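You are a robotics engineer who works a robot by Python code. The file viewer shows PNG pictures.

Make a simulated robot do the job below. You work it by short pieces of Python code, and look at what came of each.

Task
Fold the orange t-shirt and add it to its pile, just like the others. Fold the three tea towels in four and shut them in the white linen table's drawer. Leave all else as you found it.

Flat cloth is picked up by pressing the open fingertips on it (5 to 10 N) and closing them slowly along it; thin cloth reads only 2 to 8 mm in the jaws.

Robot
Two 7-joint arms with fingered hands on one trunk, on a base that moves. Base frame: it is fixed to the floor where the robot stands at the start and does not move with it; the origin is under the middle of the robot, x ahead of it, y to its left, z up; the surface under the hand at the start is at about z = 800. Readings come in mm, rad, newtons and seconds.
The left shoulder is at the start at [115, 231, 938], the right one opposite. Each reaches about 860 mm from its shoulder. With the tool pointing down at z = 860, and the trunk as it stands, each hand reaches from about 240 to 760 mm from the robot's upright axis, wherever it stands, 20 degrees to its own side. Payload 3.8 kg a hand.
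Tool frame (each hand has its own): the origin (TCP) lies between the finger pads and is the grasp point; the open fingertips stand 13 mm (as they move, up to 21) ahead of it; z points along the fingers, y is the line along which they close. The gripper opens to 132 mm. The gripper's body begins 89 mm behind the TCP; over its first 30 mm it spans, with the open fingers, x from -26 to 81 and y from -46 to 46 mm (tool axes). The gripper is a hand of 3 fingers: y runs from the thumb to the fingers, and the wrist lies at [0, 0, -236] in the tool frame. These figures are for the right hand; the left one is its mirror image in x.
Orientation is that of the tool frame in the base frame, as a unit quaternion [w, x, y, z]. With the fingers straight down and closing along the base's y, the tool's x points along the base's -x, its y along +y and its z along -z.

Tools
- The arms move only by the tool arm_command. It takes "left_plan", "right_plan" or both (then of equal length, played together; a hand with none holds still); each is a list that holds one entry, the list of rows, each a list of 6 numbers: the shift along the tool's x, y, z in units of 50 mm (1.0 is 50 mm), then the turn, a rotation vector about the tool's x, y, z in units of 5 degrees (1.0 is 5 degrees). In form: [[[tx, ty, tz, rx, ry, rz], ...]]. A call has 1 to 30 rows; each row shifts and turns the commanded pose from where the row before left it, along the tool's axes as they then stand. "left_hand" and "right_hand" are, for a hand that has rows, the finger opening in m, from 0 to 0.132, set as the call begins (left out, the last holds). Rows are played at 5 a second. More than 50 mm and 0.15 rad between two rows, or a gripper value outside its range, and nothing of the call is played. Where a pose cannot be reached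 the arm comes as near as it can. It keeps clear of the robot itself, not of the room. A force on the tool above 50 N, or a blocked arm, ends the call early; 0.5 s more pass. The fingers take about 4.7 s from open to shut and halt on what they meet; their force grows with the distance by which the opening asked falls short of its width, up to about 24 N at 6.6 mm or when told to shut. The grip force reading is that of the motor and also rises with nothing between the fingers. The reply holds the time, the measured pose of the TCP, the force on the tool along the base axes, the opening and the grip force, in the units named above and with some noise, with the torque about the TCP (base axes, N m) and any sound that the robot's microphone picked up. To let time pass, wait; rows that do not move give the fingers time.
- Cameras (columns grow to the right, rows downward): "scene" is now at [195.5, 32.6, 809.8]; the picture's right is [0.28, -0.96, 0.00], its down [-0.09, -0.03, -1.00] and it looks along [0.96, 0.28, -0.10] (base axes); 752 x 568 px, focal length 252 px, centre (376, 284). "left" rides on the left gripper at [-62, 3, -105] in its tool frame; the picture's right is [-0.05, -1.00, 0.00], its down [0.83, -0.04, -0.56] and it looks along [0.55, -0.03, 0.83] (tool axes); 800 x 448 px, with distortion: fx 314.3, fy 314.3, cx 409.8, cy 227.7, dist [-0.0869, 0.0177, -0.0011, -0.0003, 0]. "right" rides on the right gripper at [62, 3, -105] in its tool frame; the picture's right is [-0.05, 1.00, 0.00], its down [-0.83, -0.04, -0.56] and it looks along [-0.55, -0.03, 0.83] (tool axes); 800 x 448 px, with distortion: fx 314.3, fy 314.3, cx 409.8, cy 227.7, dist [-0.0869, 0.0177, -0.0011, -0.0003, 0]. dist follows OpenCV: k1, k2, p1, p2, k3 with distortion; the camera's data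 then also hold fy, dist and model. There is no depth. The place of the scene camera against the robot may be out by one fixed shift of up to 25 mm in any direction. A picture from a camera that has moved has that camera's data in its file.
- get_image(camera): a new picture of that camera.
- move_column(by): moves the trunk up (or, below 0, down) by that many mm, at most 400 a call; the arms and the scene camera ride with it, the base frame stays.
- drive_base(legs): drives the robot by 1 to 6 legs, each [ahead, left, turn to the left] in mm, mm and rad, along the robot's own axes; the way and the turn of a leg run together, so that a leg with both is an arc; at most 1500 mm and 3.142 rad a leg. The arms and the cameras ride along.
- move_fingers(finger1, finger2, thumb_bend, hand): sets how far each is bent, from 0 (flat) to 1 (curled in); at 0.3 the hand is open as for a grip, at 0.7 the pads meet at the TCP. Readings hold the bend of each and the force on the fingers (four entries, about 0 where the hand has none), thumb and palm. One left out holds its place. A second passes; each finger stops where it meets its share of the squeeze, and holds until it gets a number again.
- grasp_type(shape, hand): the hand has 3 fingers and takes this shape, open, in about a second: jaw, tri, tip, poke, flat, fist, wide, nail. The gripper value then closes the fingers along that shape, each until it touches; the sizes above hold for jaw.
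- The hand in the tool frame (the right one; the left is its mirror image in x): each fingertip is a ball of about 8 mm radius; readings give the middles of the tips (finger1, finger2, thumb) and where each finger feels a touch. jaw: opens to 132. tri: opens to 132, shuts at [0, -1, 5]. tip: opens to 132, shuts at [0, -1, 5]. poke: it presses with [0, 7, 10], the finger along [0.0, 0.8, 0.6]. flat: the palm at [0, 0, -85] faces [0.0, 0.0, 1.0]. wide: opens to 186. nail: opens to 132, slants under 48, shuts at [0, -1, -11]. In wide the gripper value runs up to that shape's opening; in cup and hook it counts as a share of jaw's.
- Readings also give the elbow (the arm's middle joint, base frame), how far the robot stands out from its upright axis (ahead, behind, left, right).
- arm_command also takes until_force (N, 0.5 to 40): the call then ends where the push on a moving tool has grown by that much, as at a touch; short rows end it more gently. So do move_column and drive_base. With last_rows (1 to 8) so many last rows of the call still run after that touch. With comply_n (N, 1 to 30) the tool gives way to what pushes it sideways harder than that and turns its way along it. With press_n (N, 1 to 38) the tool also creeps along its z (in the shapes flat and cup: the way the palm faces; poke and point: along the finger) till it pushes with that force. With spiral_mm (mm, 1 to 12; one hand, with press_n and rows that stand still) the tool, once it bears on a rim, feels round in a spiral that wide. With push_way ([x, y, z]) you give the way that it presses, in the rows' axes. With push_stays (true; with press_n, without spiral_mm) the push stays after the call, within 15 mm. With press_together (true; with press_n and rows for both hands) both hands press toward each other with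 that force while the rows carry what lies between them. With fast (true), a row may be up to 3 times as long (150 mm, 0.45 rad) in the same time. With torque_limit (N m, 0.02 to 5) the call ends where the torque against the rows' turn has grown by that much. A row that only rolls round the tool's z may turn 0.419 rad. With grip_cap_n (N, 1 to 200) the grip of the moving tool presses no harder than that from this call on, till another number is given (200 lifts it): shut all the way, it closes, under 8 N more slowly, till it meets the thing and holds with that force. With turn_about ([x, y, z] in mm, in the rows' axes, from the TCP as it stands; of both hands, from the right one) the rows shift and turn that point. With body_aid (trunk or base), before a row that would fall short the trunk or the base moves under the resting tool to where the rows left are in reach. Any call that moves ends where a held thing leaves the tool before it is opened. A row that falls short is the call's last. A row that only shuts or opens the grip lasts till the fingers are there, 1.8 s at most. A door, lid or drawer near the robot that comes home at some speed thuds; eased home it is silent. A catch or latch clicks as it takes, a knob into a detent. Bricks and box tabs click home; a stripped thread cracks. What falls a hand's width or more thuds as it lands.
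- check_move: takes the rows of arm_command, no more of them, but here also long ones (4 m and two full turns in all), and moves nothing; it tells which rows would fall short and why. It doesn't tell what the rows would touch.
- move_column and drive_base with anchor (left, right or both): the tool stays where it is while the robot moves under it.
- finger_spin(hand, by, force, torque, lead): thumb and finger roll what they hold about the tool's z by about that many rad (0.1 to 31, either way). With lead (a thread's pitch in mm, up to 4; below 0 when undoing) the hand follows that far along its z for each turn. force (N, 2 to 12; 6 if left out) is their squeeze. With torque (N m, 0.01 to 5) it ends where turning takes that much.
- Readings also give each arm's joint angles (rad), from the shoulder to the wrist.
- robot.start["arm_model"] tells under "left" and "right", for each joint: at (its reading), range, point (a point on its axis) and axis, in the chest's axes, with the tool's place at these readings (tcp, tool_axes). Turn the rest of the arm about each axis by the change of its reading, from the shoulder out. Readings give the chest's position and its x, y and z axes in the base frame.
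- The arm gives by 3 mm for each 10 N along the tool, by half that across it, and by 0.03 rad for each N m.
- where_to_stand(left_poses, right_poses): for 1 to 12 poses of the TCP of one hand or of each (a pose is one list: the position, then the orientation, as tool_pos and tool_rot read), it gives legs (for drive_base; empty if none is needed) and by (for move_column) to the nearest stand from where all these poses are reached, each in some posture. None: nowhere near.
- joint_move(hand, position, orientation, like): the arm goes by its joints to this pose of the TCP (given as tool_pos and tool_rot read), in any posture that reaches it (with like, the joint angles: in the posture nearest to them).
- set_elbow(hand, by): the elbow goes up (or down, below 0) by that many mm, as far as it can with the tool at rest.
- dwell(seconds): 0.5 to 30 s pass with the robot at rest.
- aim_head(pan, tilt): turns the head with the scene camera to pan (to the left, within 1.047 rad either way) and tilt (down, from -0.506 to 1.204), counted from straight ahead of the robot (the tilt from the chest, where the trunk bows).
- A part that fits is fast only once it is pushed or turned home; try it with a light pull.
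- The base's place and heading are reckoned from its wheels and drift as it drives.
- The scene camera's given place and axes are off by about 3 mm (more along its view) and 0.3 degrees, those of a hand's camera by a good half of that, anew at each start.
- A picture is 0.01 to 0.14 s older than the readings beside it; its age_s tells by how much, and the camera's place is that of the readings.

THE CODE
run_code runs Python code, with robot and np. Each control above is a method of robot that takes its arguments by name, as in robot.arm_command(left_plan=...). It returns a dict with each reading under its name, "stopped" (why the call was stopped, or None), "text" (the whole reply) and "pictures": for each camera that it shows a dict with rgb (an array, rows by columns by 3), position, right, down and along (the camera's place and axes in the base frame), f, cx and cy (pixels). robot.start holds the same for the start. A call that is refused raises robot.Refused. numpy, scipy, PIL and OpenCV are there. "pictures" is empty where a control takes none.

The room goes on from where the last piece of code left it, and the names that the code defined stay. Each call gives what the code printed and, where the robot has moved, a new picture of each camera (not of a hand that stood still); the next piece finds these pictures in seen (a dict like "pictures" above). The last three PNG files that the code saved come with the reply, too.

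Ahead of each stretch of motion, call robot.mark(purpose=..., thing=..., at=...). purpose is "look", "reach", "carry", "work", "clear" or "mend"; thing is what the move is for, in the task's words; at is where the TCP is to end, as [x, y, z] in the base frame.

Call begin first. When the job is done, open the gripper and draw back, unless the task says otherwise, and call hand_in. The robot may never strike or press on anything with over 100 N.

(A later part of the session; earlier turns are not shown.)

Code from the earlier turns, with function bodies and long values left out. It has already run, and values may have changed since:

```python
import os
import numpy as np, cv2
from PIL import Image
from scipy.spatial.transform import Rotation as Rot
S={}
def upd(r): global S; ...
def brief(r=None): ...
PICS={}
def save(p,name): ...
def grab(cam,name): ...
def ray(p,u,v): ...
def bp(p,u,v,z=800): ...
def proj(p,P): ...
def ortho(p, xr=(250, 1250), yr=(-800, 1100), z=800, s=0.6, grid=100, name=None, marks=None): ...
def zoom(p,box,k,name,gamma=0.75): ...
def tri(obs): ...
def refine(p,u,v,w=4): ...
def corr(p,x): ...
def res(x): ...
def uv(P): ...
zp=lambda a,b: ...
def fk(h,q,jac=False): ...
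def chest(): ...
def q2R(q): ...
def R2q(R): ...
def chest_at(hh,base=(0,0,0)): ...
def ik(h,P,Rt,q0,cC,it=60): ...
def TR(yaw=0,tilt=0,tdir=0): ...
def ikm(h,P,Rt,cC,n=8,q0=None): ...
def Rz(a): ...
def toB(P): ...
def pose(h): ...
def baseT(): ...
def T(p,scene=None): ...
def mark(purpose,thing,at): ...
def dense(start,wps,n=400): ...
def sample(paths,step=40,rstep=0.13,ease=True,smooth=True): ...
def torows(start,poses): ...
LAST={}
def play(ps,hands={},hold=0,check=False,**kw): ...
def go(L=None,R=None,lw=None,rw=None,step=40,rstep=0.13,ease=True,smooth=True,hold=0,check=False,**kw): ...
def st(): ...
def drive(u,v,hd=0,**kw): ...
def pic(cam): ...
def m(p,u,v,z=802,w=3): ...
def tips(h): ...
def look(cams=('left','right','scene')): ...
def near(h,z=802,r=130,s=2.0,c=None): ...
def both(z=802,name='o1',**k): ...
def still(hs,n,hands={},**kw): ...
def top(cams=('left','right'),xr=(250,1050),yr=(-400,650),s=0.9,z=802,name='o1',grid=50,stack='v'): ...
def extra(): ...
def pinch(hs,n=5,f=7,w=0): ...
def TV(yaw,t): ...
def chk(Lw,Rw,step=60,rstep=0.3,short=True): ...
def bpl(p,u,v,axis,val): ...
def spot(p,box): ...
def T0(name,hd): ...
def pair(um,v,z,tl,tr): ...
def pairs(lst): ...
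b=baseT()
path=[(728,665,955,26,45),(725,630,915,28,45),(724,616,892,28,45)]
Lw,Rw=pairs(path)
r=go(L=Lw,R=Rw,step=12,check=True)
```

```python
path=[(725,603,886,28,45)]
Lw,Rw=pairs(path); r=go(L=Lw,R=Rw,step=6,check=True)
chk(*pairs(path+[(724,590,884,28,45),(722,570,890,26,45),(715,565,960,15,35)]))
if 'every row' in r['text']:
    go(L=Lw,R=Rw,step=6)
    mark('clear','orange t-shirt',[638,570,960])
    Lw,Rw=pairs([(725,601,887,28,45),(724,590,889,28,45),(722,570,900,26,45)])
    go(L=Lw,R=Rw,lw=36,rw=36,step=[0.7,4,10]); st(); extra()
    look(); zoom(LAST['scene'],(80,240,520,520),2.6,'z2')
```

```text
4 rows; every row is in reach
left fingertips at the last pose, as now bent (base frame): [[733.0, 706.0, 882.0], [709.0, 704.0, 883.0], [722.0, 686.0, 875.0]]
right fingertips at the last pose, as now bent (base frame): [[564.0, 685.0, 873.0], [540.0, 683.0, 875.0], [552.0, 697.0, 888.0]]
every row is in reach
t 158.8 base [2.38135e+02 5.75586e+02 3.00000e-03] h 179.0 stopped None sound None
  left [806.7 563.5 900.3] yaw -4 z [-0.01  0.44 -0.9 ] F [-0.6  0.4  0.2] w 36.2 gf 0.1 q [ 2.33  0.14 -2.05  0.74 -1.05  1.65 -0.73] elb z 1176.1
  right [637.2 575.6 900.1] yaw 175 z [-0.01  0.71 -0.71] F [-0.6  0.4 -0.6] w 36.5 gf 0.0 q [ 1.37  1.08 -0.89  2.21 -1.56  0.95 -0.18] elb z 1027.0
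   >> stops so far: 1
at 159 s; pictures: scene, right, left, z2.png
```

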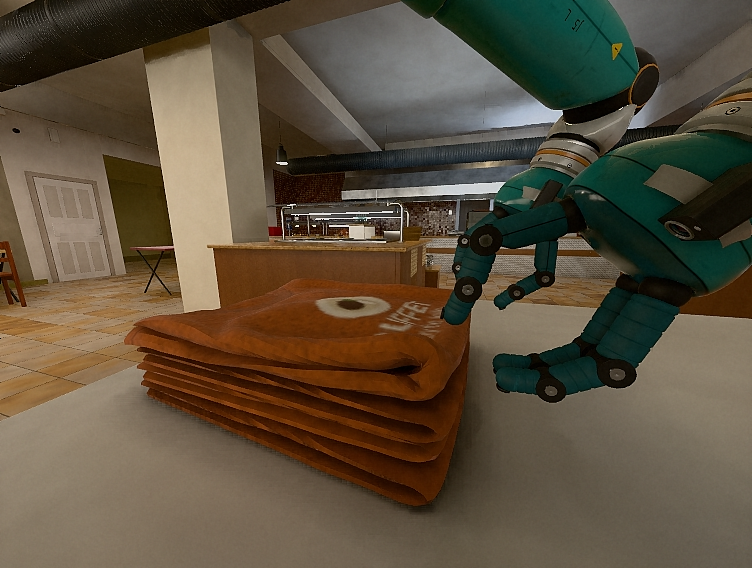

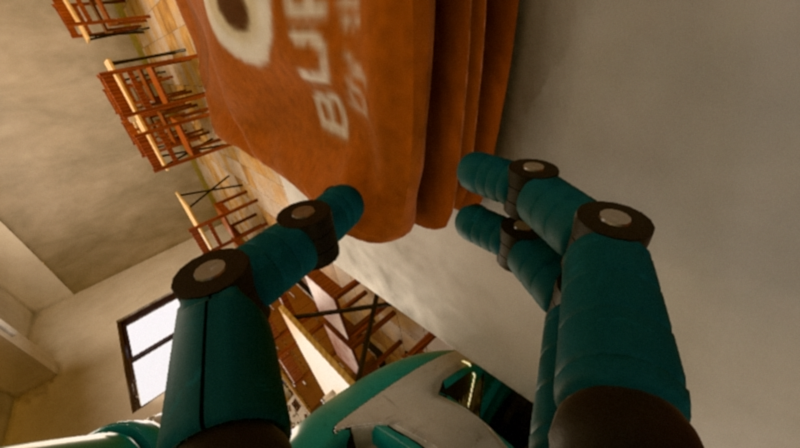

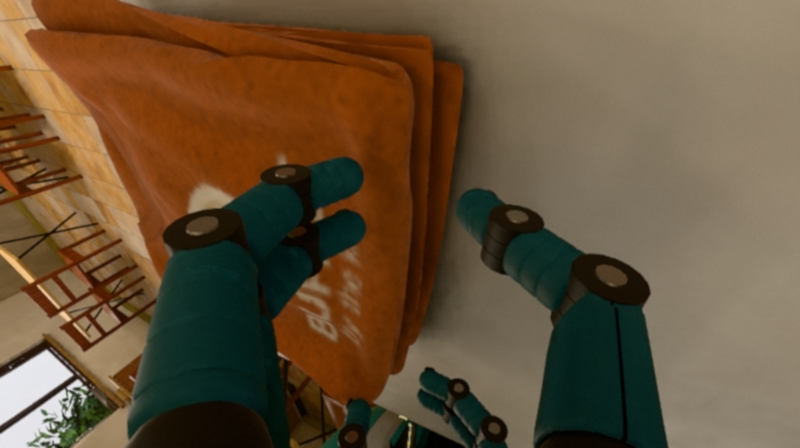

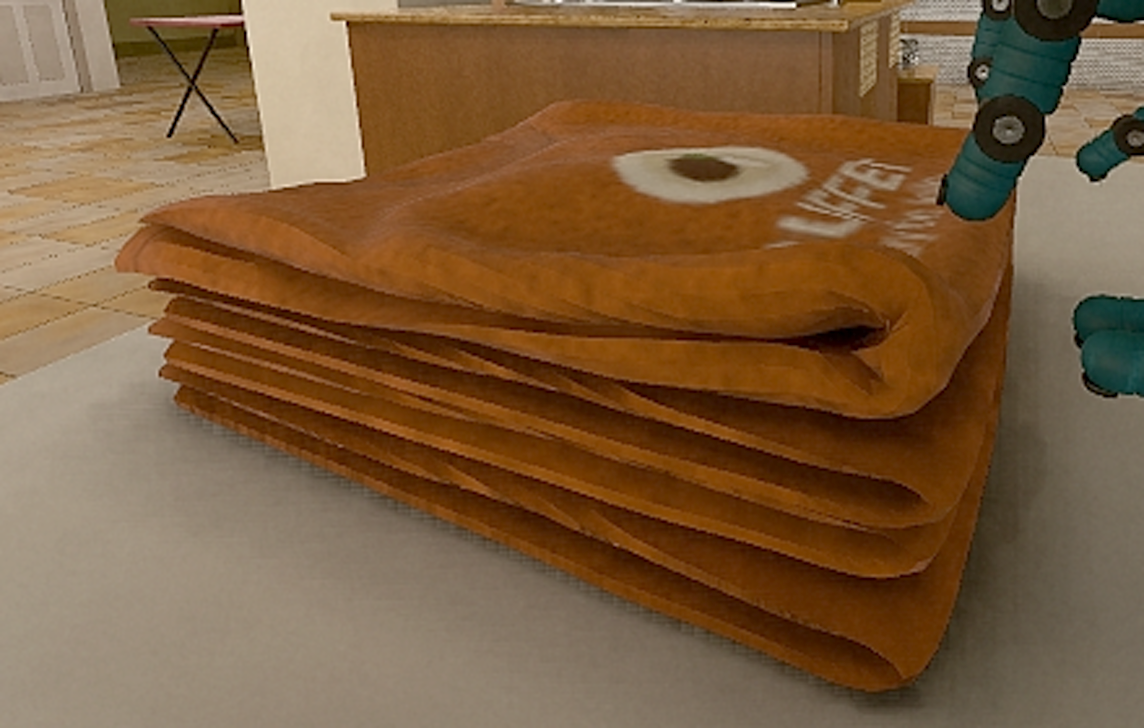

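```python
Lw=[([790,600,980],TR(10,15,90)),([720,720,1070],TR(90)),([660,790,1100],TR(175))]
Rw=[([635,545,980],TR(165,25,90)),([640,440,1070],TR(95)),([660,360,1100],TR(15))]
r=go(L=Lw,R=Rw,step=45,rstep=0.14,check=True)
if 'every row' in r['text']:
    mark('clear','orange t-shirt',[660,790,1100]); go(L=Lw,R=Rw,step=45,rstep=0.14,lw=60,rw=60); st(); extra()
    look(); top(('left',),xr=(520,950),yr=(520,1020),s=1.8,z=875); PICS['pile_done']=LAST['left']
```

```text
25 rows; every row is in reach
left fingertips at the last pose, as now bent (base frame): [[537.0, 846.0, 1094.0], [561.0, 847.0, 1095.0], [547.0, 899.0, 1096.0]]
right fingertips at the last pose, as now bent (base frame): [[584.0, 465.0, 1094.0], [606.0, 474.0, 1094.0], [615.0, 421.0, 1095.0]]
t 164.3 base [2.38036e+02 5.75600e+02 3.00000e-03] h 179.0 stopped None sound None
  left [ 659.9  790.3 1099.7] yaw 175 z [-0. -0. -1.] F [-0.1  0.   0.3] w 59.4 gf 0.0 q [ 2.66  1.42 -1.73  1.91 -0.96  1.67  2.48] elb z 1290.1
  right [ 659.7  359.2 1099.2] yaw 15 z [ 0.  0. -1.] F [ 0.3  0.7 -0.3] w 59.7 gf 0.0 q [ 2.28  1.39 -1.23  1.91 -1.06  1.84  2.43] elb z 1241.0
   >> stops so far: 1
at 164 s; pictures: scene, right, left, o1.png
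```

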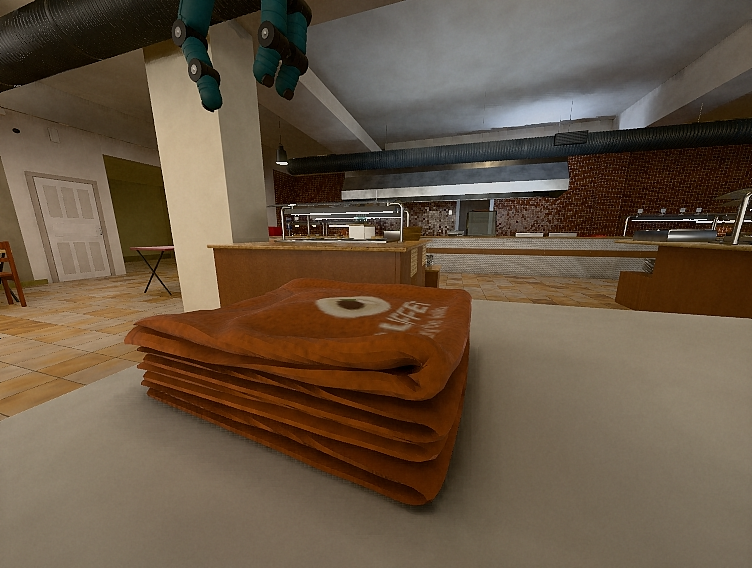

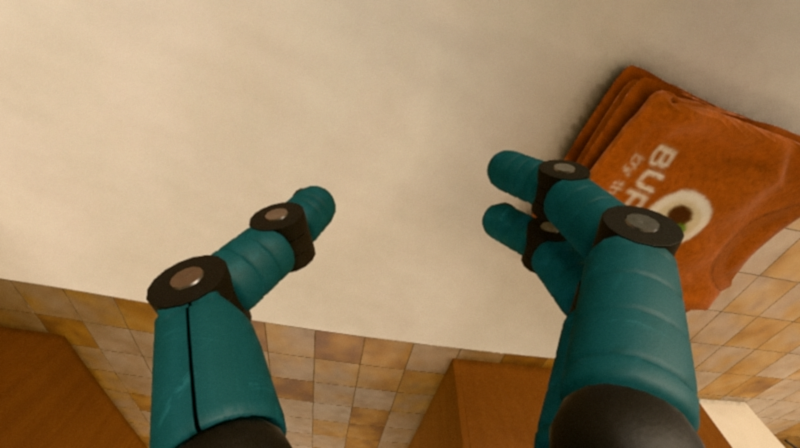

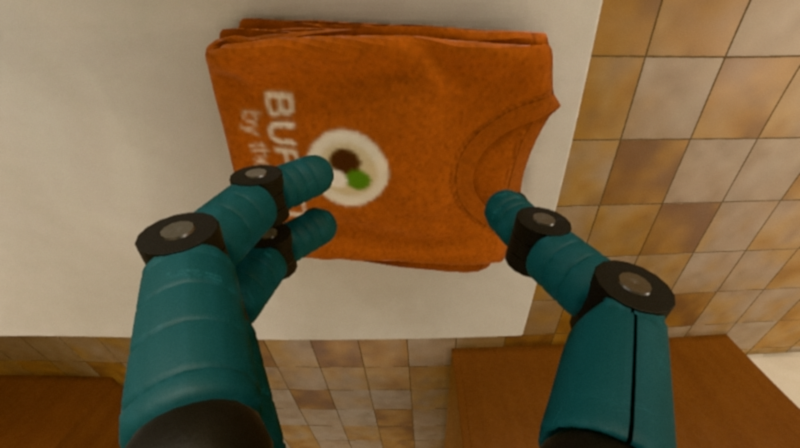

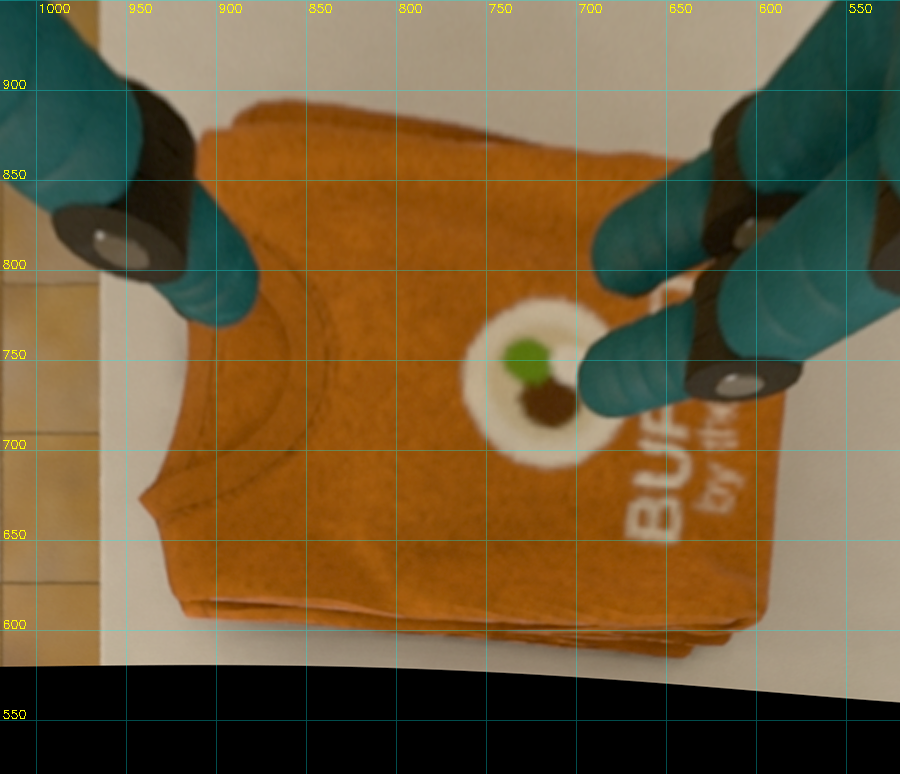

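```python
mark('reach','tea towels',[620,-560,1100])
drive(170,-350,0); st(); extra()
upd(robot.aim_head(pan=0.0,tilt=0.45))
look(); top(('left','right'),xr=(430,1130),yr=(-830,-150),s=1.0,z=810,stack='h')
```

```text
t 172.8 base [ 1.59177e+02 -3.59394e+02 -1.40000e-02] h 180.0 stopped None sound None
  left [ 587.4 -151.9 1099.8] yaw 174 z [-0. -0. -1.] F [-0.4  0.3  0.1] w 59.4 gf 0.0 q [ 2.66  1.41 -1.73  1.91 -0.97  1.67  2.48] elb z 1289.9
  right [ 578.8 -582.9 1099.8] yaw 14 z [ 0.  0. -1.] F [ 0.3  0.2 -0.2] w 59.7 gf 0.0 q [ 2.28  1.39 -1.22  1.91 -1.06  1.84  2.43] elb z 1241.0
   >> stops so far: 1
at 174 s; pictures: scene, right, left, o1.png
```

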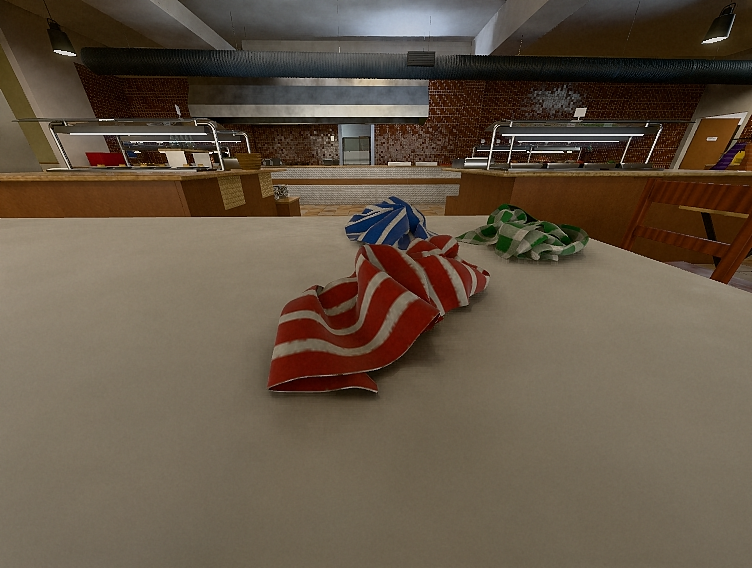

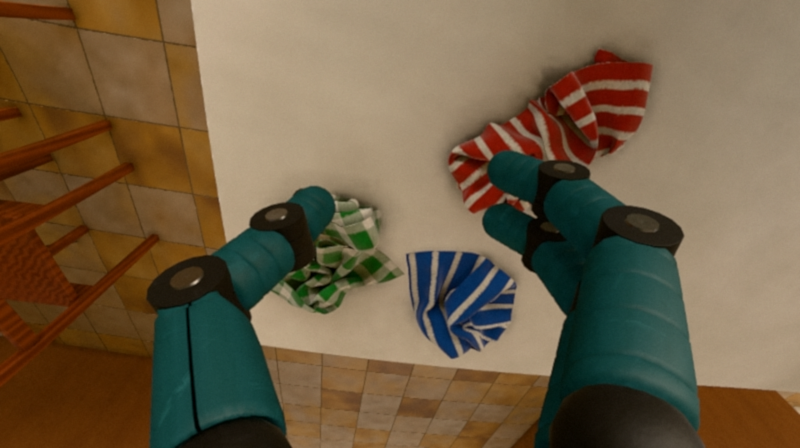

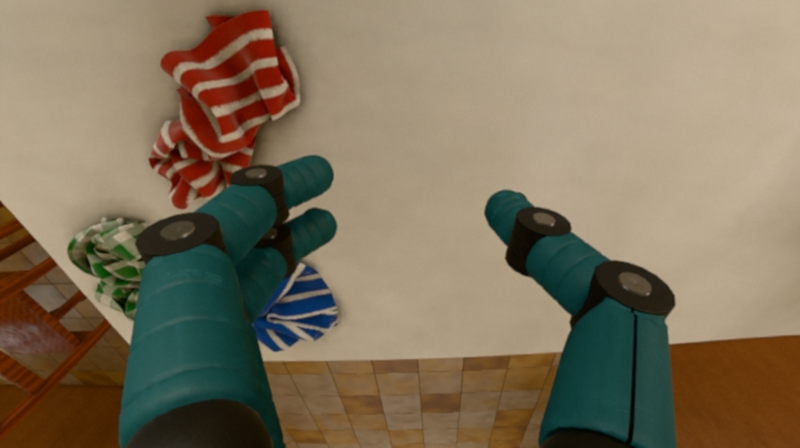

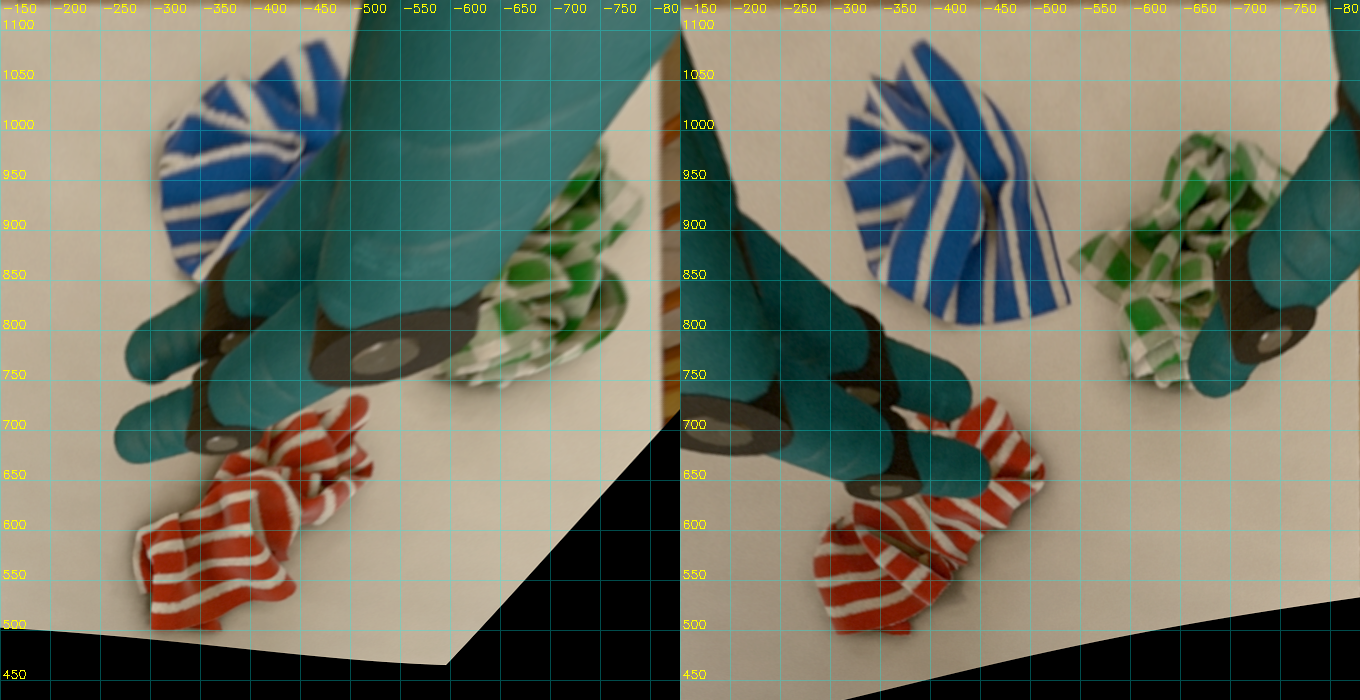

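```python
zoom(LAST['scene'],(250,220,510,410),4.5,'z1',0.65)
a=zoom(LAST['left'],(130,0,330,220),3.4,'z0',0.7); b_=zoom(LAST['right'],(440,30,670,250),3.4,'z0',0.7)
Image.fromarray(np.hstack([a,b_])).save('z2.png'); zoom(LAST['right'],(250,170,530,370),4,'z3',0.7);
PICS['tw_l'],PICS['tw_r'],PICS['tw_s']=LAST['left'],LAST['right'],LAST['scene']
```

```text
at 174 s; pictures: z0.png, z2.png, z3.png
```

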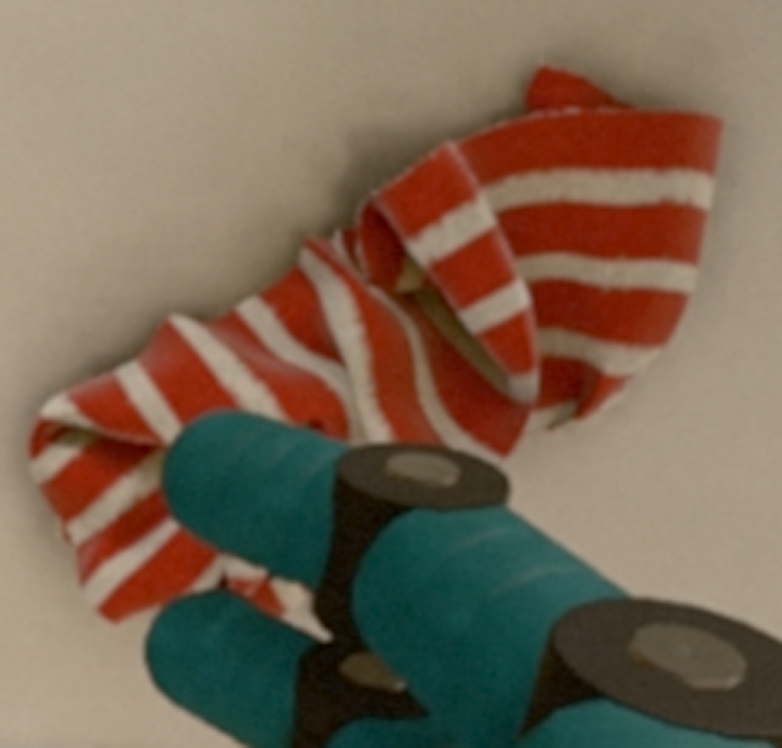

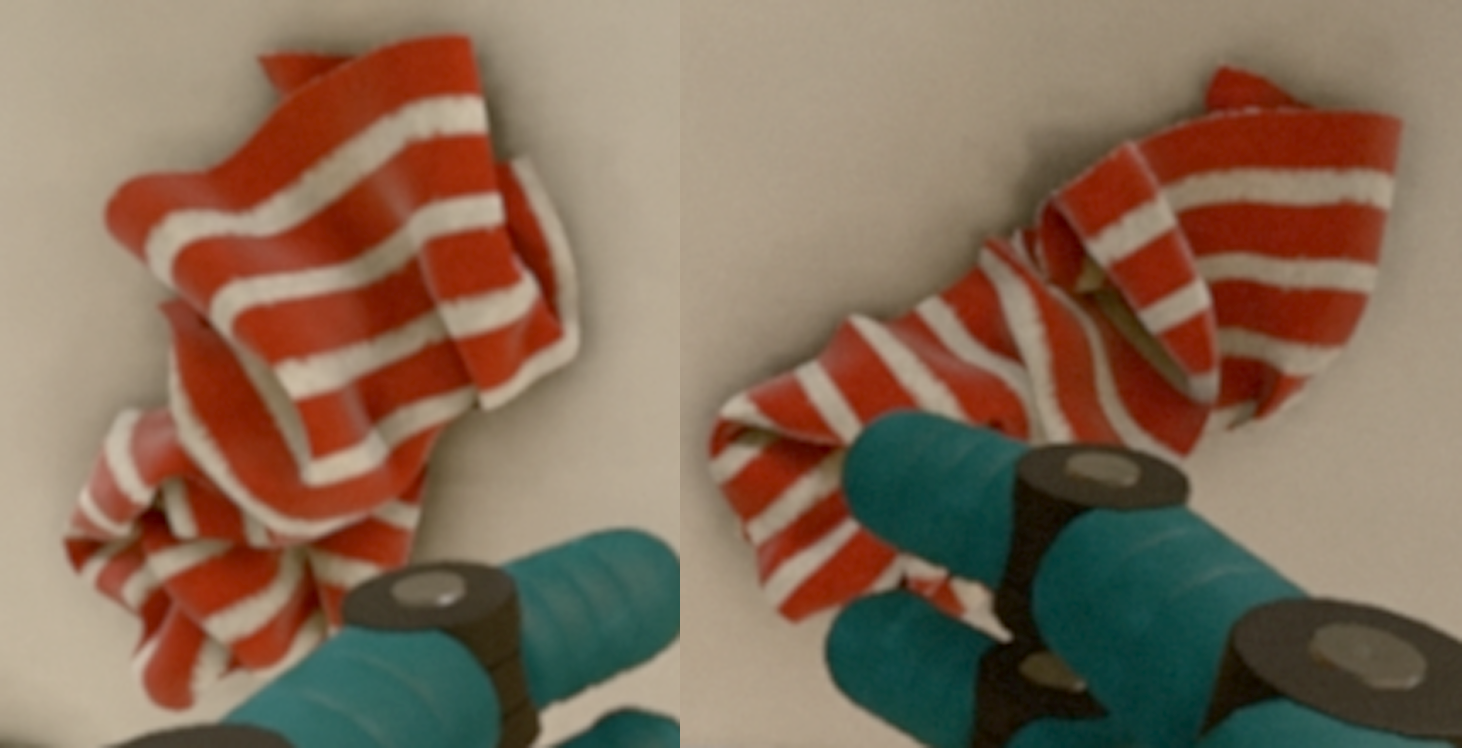

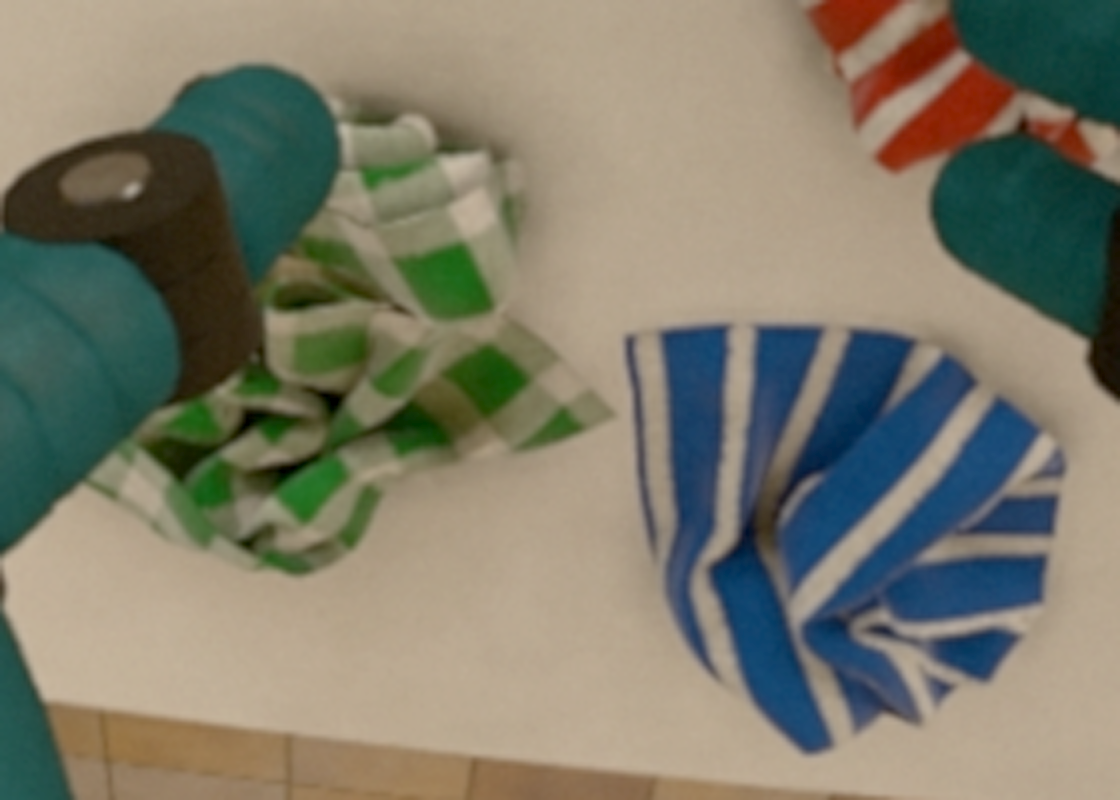

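```python
print(tri([(LAST['scene'],267,388),(LAST['left'],268,11),(LAST['right'],652,65)]),tri([(LAST['scene'],378,393),(LAST['left'],206,17),(LAST['right'],600,49)]))
mark('reach','red tea towel',[520,-322,830])
go(L=[([535,-280,930],TR(180)),([520,-322,860],TR(180))],lw=40,step=[45,30]); st(); look(); both(z=808)
```

```text
(array([ 497.95725392, -300.4240358 ,  806.65401184]), [array([7.1, 1. ]), array([ 0.5, -3.5]), array([1.8, 3.2])]) (array([ 496.90194055, -372.29824467,  803.05526743]), [array([ 5.6, -1.2]), array([ 1.7, -3. ]), array([0.5, 2.4])])
t 176.3 base [ 1.59164e+02 -3.59493e+02 -1.40000e-02] h 180.0 stopped None sound None
  left [ 520.9 -321.9  859.4] yaw 180 z [ 0.  0. -1.] F [-0.2  0.4  0.5] w 39.7 gf 0.1 q [ 2.81  0.56 -2.37  2.18 -0.94  0.53  3.  ] elb z 1344.1
  right [ 578.8 -583.1 1099.4] yaw 14 z [ 0.  0. -1.] F [ 0.4  0.6 -0.6] w 59.7 gf 0.1 q [ 2.28  1.39 -1.22  1.91 -1.06  1.84  2.43] elb z 1241.2
at 176 s; pictures: scene, left, o1.png
```

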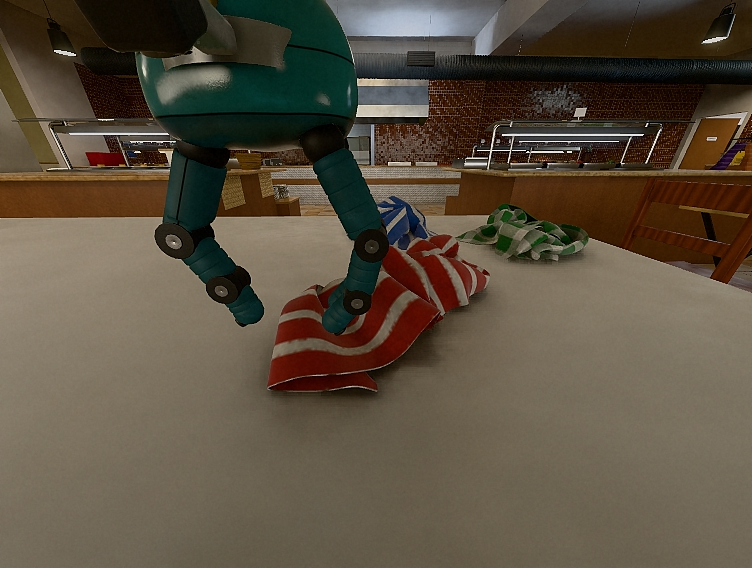

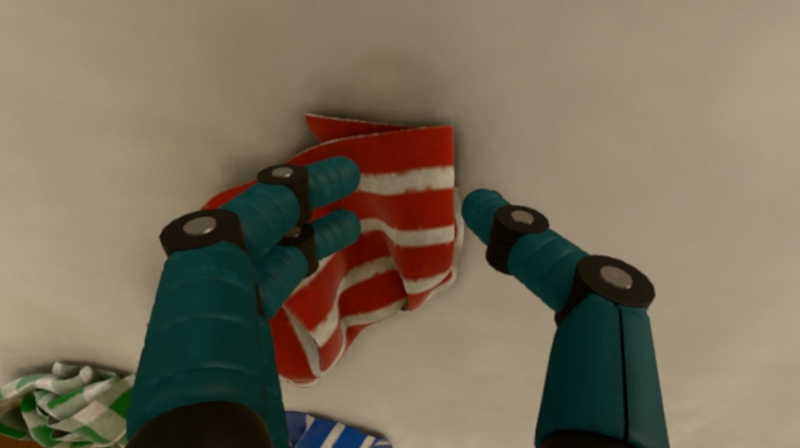

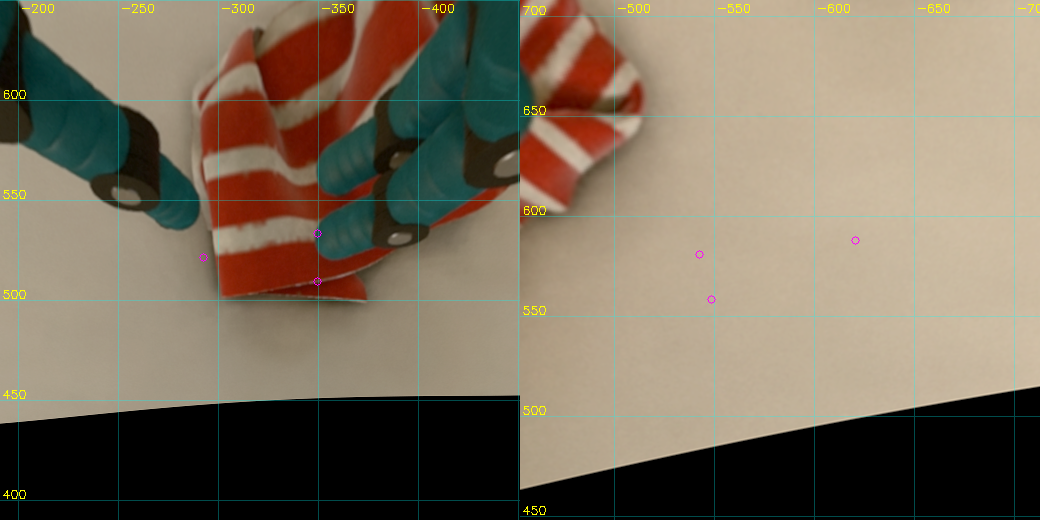

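```python
go(L=[([523,-325,835],TR(176)),([523,-326,820],TR(175))],step=[20,12])
pinch(('left',),n=5,f=6); print(S['left_fingertips'])
```

```text
t 178.4 base [ 1.59164e+02 -3.59493e+02 -1.40000e-02] h 180.0 stopped None sound None
  left [ 522.  -326.4  815.4] yaw 175 z [-0. -0. -1.] F [-0.4  0.6  3.4] w 39.7 gf 0.0 q [ 2.74  0.45 -2.42  2.15 -1.03  0.41  3.  ] elb z 1317.8
  right [ 578.7 -583.2 1099.9] yaw 14 z [ 0.  0. -1.] F [ 0.3  0.3 -0.3] w 59.7 gf 0.1 q [ 2.28  1.39 -1.22  1.9  -1.06  1.84  2.43] elb z 1241.2
t 181.4 base [ 1.59164e+02 -3.59493e+02 -1.40000e-02] h 180.0 stopped None sound None
  left [ 522.5 -326.7  816.9] yaw 175 z [-0. -0. -1.] F [-0.9 -0.2  5.9] w 0.0 gf 23.8 q [ 2.74  0.45 -2.42  2.15 -1.02  0.42  3.  ] elb z 1319.0
  right [ 578.6 -583.2 1099.9] yaw 14 z [ 0.  0. -1.] F [ 0.4  0.1 -0.3] w 59.7 gf 0.0 q [ 2.28  1.39 -1.22  1.9  -1.06  1.84  2.43] elb z 1241.2
   >> stops so far: 1
[[-11.5, 7.5, 5.0], [12.1, 9.1, 5.8], [0.2, -7.8, 4.9]]
at 181 s; pictures: scene, left
```

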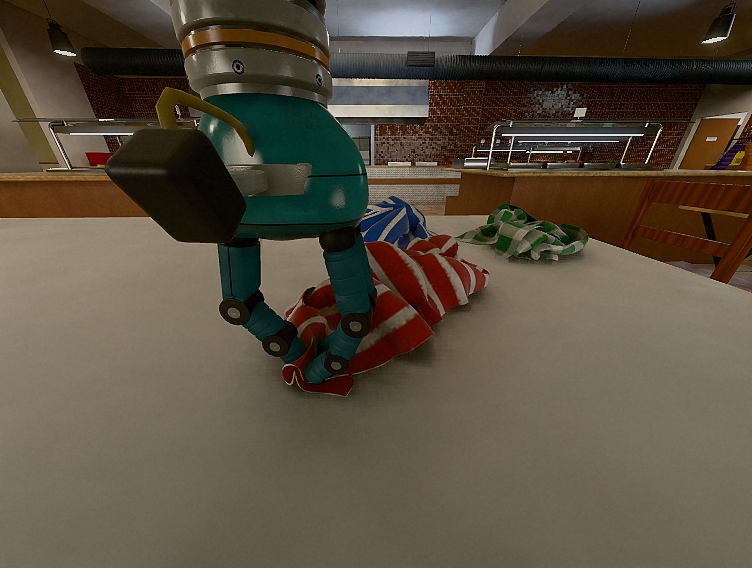

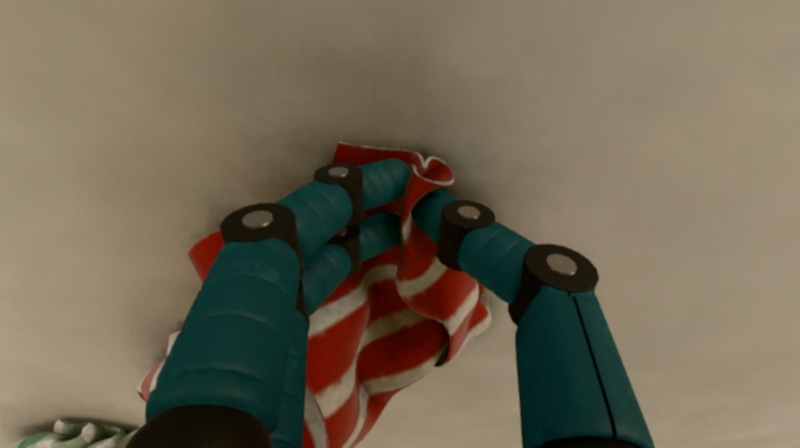

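```python
def HR(az,el,roll=0):
    """fingers point to azimuth az, elevation el (deg, <0 down); roll 0: tool x up (right camera on top), y horizontal"""
    a,e=np.radians([az,el]); z=np.array([np.cos(e)*np.cos(a),np.cos(e)*np.sin(a),np.sin(e)])
    x=np.array([-np.sin(e)*np.cos(a),-np.sin(e)*np.sin(a),np.cos(e)]); y=np.cross(z,x)
    return np.stack([x,y,z],1)@Rot.from_rotvec([0,0,np.radians(roll)]).as_matrix()
print(np.round(HR(90,-90)-TR(-90),2).any(), np.round(HR(90,-90,180)-TR(90),2).any(), np.round(HR(0,-90,180)-TR(0),2).any())
Lw=[([530,-326,900],TR(165)),([590,-320,1100],TR(125,20,-30)),([640,-300,1350],TR(100,50,-35))]
Rw=[([570,-590,1090],TR(25)),([560,-590,1030],TR(50,25,60)),([550,-560,960],HR(65,-25,180))]
r=go(L=Lw,R=Rw,step=35,check=True)
```

```text
False False False
17 rows; every row is in reach
left fingertips at the last pose, as now bent (base frame): [[671.0, -206.0, 1334.0], [672.0, -227.0, 1346.0], [683.0, -210.0, 1349.0]]
right fingertips at the last pose, as now bent (base frame): [[584.0, -470.0, 947.0], [587.0, -460.0, 969.0], [659.0, -489.0, 958.0]]
at 181 s; pictures: scene
```

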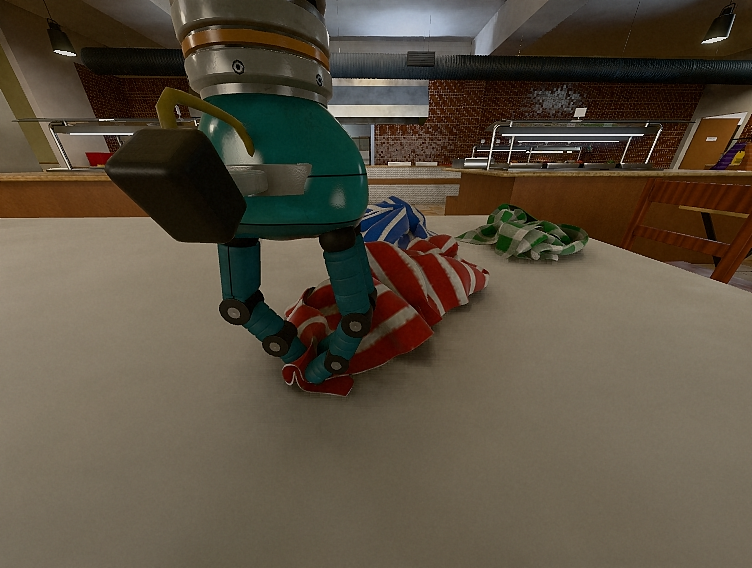

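```python
mark('carry','red tea towel',[640,-300,1350])
go(L=Lw,R=Rw,step=35); st(); extra()
upd(robot.aim_head(pan=0.1,tilt=-0.15))
```

```text
t 185.3 base [ 1.59164e+02 -3.59493e+02 -1.40000e-02] h 180.0 stopped None sound None
  left [ 639.2 -300.3 1348.3] yaw 112 z [ 0.63 -0.44 -0.64] F [-0.3  0.5 -0.5] w 0.0 gf 24.0 q [ 2.67  1.22 -1.14  1.68 -1.31  1.46  1.44] elb z 1322.1
  right [ 550.3 -560.2  959.7] yaw 65 z [ 0.38  0.82 -0.42] F [-0.3  0.1 -0.4] w 59.7 gf 0.1 q [ 1.96  2.06 -1.91  2.42 -0.16  0.36 -0.07] elb z 1186.3
   >> stops so far: 1
at 187 s; pictures: scene, right, left
```

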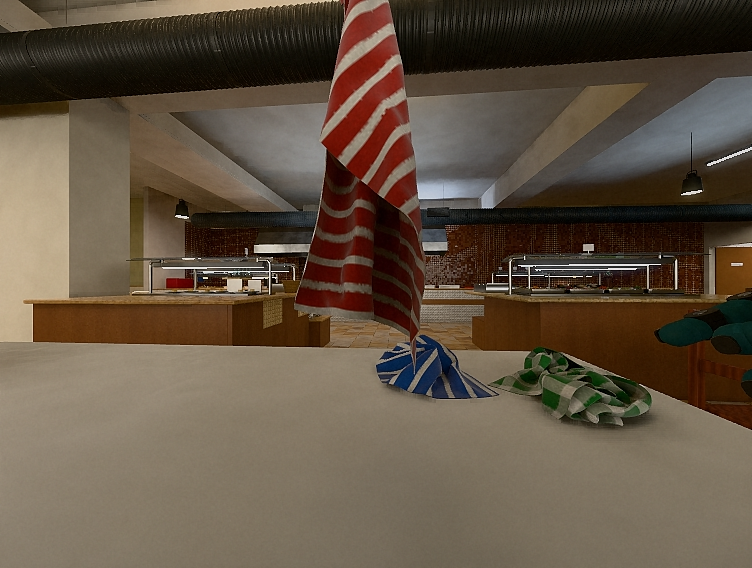

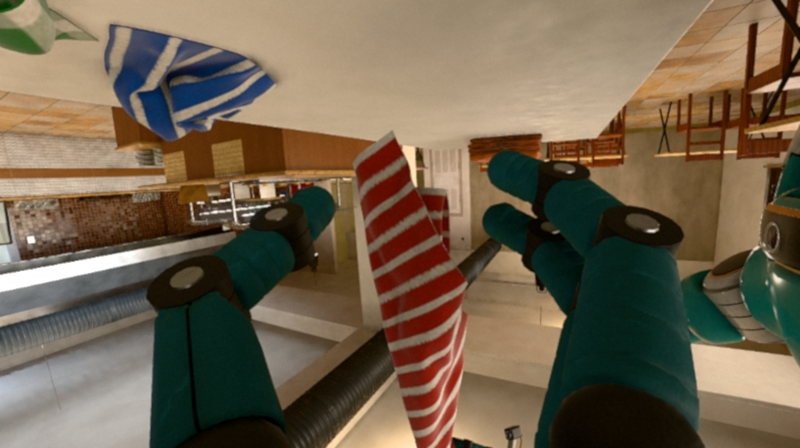

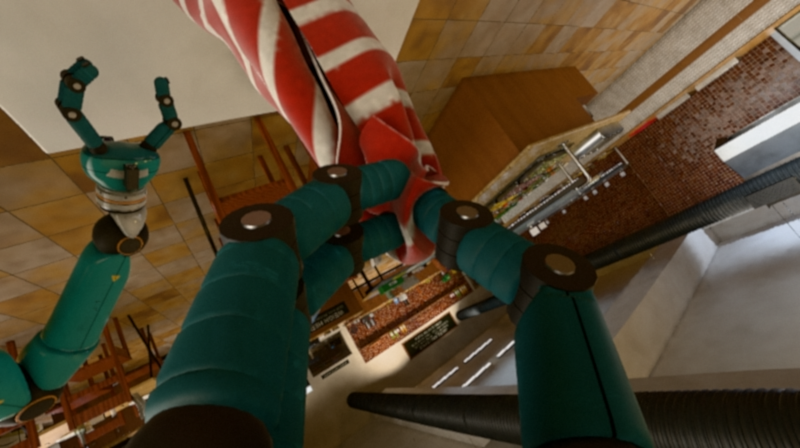

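```python
look(); ps,pr,pl=LAST['scene'],LAST['right'],LAST['left']
a=zoom(ps,(270,0,460,380),2.6,'z0'); b_=zoom(pr,(320,110,500,448),2.6*380/338,'z0')[::-1,::-1]
Image.fromarray(np.hstack([a[:980],b_[:980]])).save('z1.png')
print('C',tri([(ps,414,361),(pr,392,131)]),tri([(ps,414,361),(pr,354,163)]))
print('D',tri([(ps,294,308),(pr,446,190)]),tri([(ps,294,308),(pr,417,188)]))
print('B',tri([(ps,321,140),(pr,466,313)]))
```

```text
C (array([ 660.40951348, -373.15027855,  900.99703205]), [array([0.2, 5.3]), array([-1. ,  5.3])]) (array([ 701.04291229, -377.6451696 ,  910.65457907]), [array([  1.3, -12.6]), array([  3.4, -13.9])])
D (array([ 650.28180777, -239.75475243,  965.24969   ]), [array([-0.1,  1. ]), array([-0.1,  0.8])]) (array([ 706.77860704, -216.54191086,  960.65969633]), [array([-0. ,  0.2]), array([-0. ,  0.2])])
B (array([ 611.2676014 , -282.83151754, 1128.40382216]), [array([-0.1,  1. ]), array([0.2, 0.6])])
at 190 s; pictures: z0.png, z1.png
```

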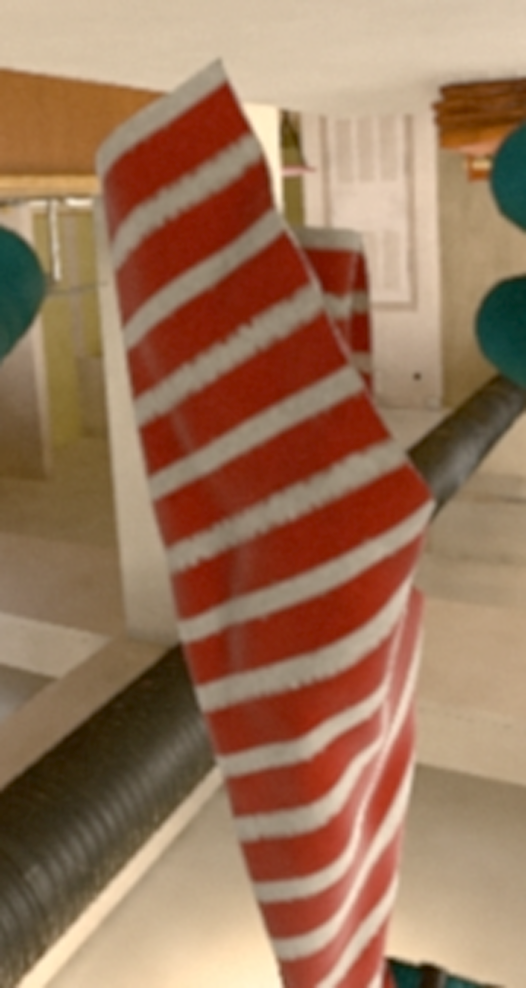

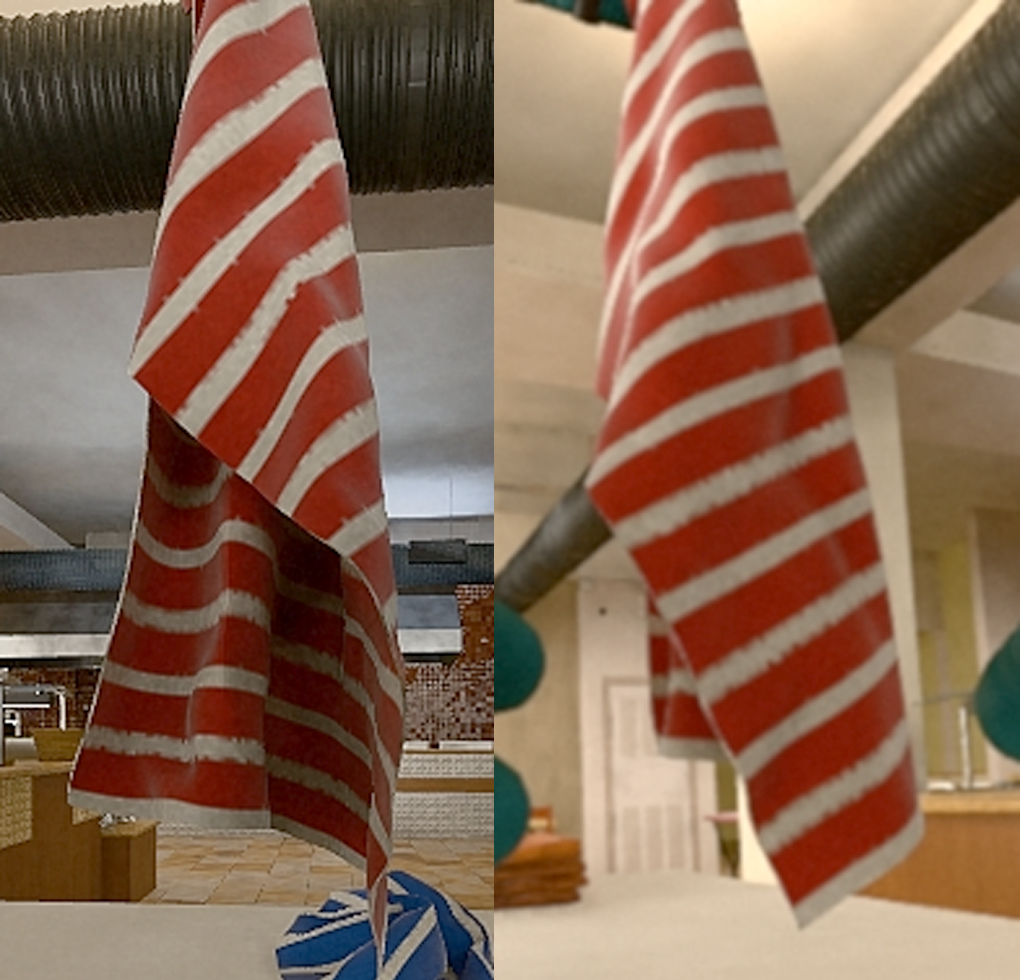

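```python
def rotz(R,d): return Rz(np.radians(d))@R
PL,RLc=pose('left')
Lw=[([610,-305,1355],rotz(RLc,58))]
Rw=[([605,-440,945],HR(55,-18,180))]
r=go(L=Lw,R=Rw,step=25,rstep=0.11,check=True)
if 'every row' in r['text']:
    mark('reach','red tea towel',[675,-335,925]); go(L=Lw,R=Rw,step=25,rstep=0.11,rw=50,hold=3); st(); extra()
    look(); ps,pr,pl=LAST['scene'],LAST['right'],LAST['left']
```

```text
11 rows; every row is in reach
left fingertips at the last pose, as now bent (base frame): [[640.0, -220.0, 1341.0], [657.0, -230.0, 1355.0], [649.0, -212.0, 1357.0]]
right fingertips at the last pose, as now bent (base frame): [[625.0, -336.0, 932.0], [628.0, -329.0, 955.0], [695.0, -368.0, 944.0]]
t 192.8 base [ 1.59164e+02 -3.59493e+02 -1.40000e-02] h 180.0 stopped None sound None
  left [ 611.3 -305.2 1354.1] yaw 169 z [ 0.71  0.28 -0.64] F [-0.3  0.6 -0.4] w 0.0 gf 23.4 q [ 2.96  0.81 -1.41  1.5  -1.52  2.01  2.32] elb z 1394.1
  right [ 605.1 -440.2  945.2] yaw 55 z [ 0.54  0.78 -0.31] F [-0.2  0.   0. ] w 49.6 gf 0.1 q [ 2.05  1.52 -2.06  2.49  2.43  0.45 -2.54] elb z 1180.0
   >> stops so far: 1
at 193 s; pictures: scene, right, left
```

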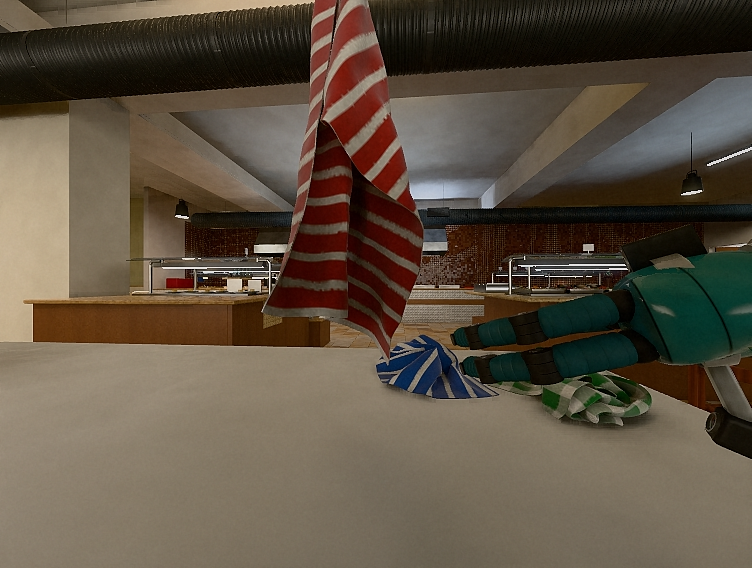

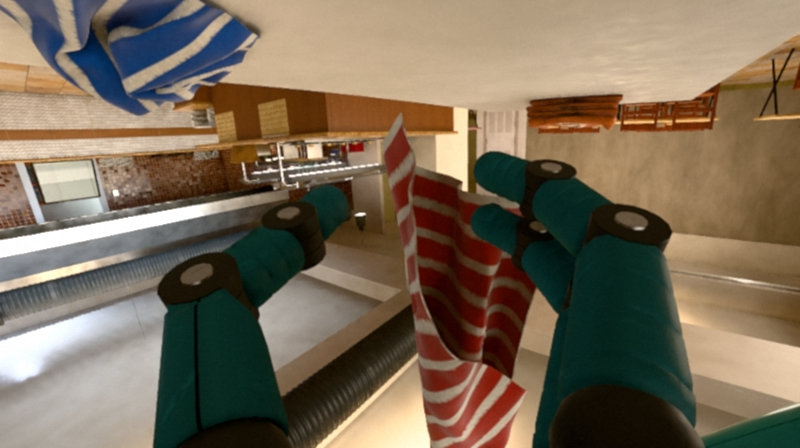

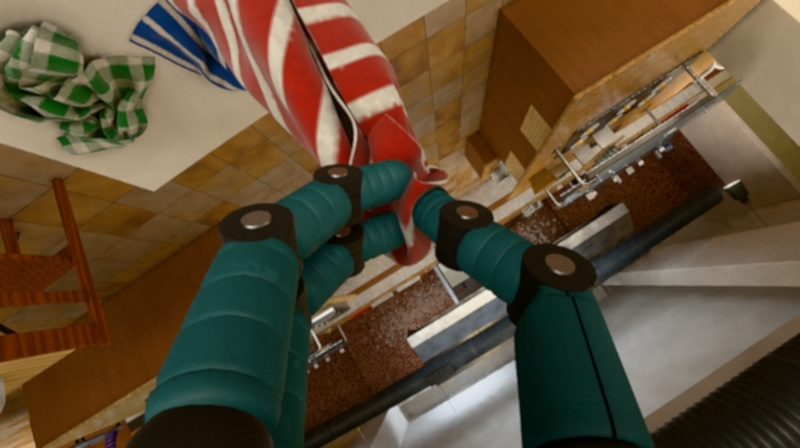

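```python
print(S['time_s']); 
for i in range(2):
    look(('scene','right')); ps,pr=LAST['scene'],LAST['right']
    print(robot.get_image(camera='scene')['time_s'])
    a=zoom(ps,(350,290,510,400),5,'z0'); b_=zoom(pr,(350,95,460,205),5,'z0')
    if i==0: a0=np.hstack([a,b_])
print(np.array(proj(ps,tips('right'))).T.round(1), np.array(proj(pr,tips('right'))).T.round(1))
Image.fromarray(np.vstack([a0,np.hstack([a,b_])])).save('z1.png')
```

```text
192.8
Traceback (most recent call last):
  File "code65", line 5, in <module>
    print(robot.get_image(camera='scene')['time_s'])
          ~~~~~~~~~~~~~~~~~~~~~~~~~~~~~~~^^^^^^^^^^
KeyError: 'time_s'
at 195 s; pictures: none, as the robot has not moved
```

```python
look(('scene','right')); ps,pr=LAST['scene'],LAST['right']
a=zoom(ps,(350,290,510,400),5,'z0'); b_=zoom(pr,(350,95,460,205),5,'z0')
print(np.array(proj(ps,tips('right'))).T.round(1), np.array(proj(pr,tips('right'))).T.round(1))
Image.fromarray(np.hstack([a,b_])).save('z1.png'); os.remove('z0.png')
```

```text
[[483.9 362. ]
 [473.3 330.6]
 [501.4 333.4]] [[491.2 173.7]
 [484.2 227.2]
 [320.9 209. ]]
at 195 s; pictures: z1.png
```

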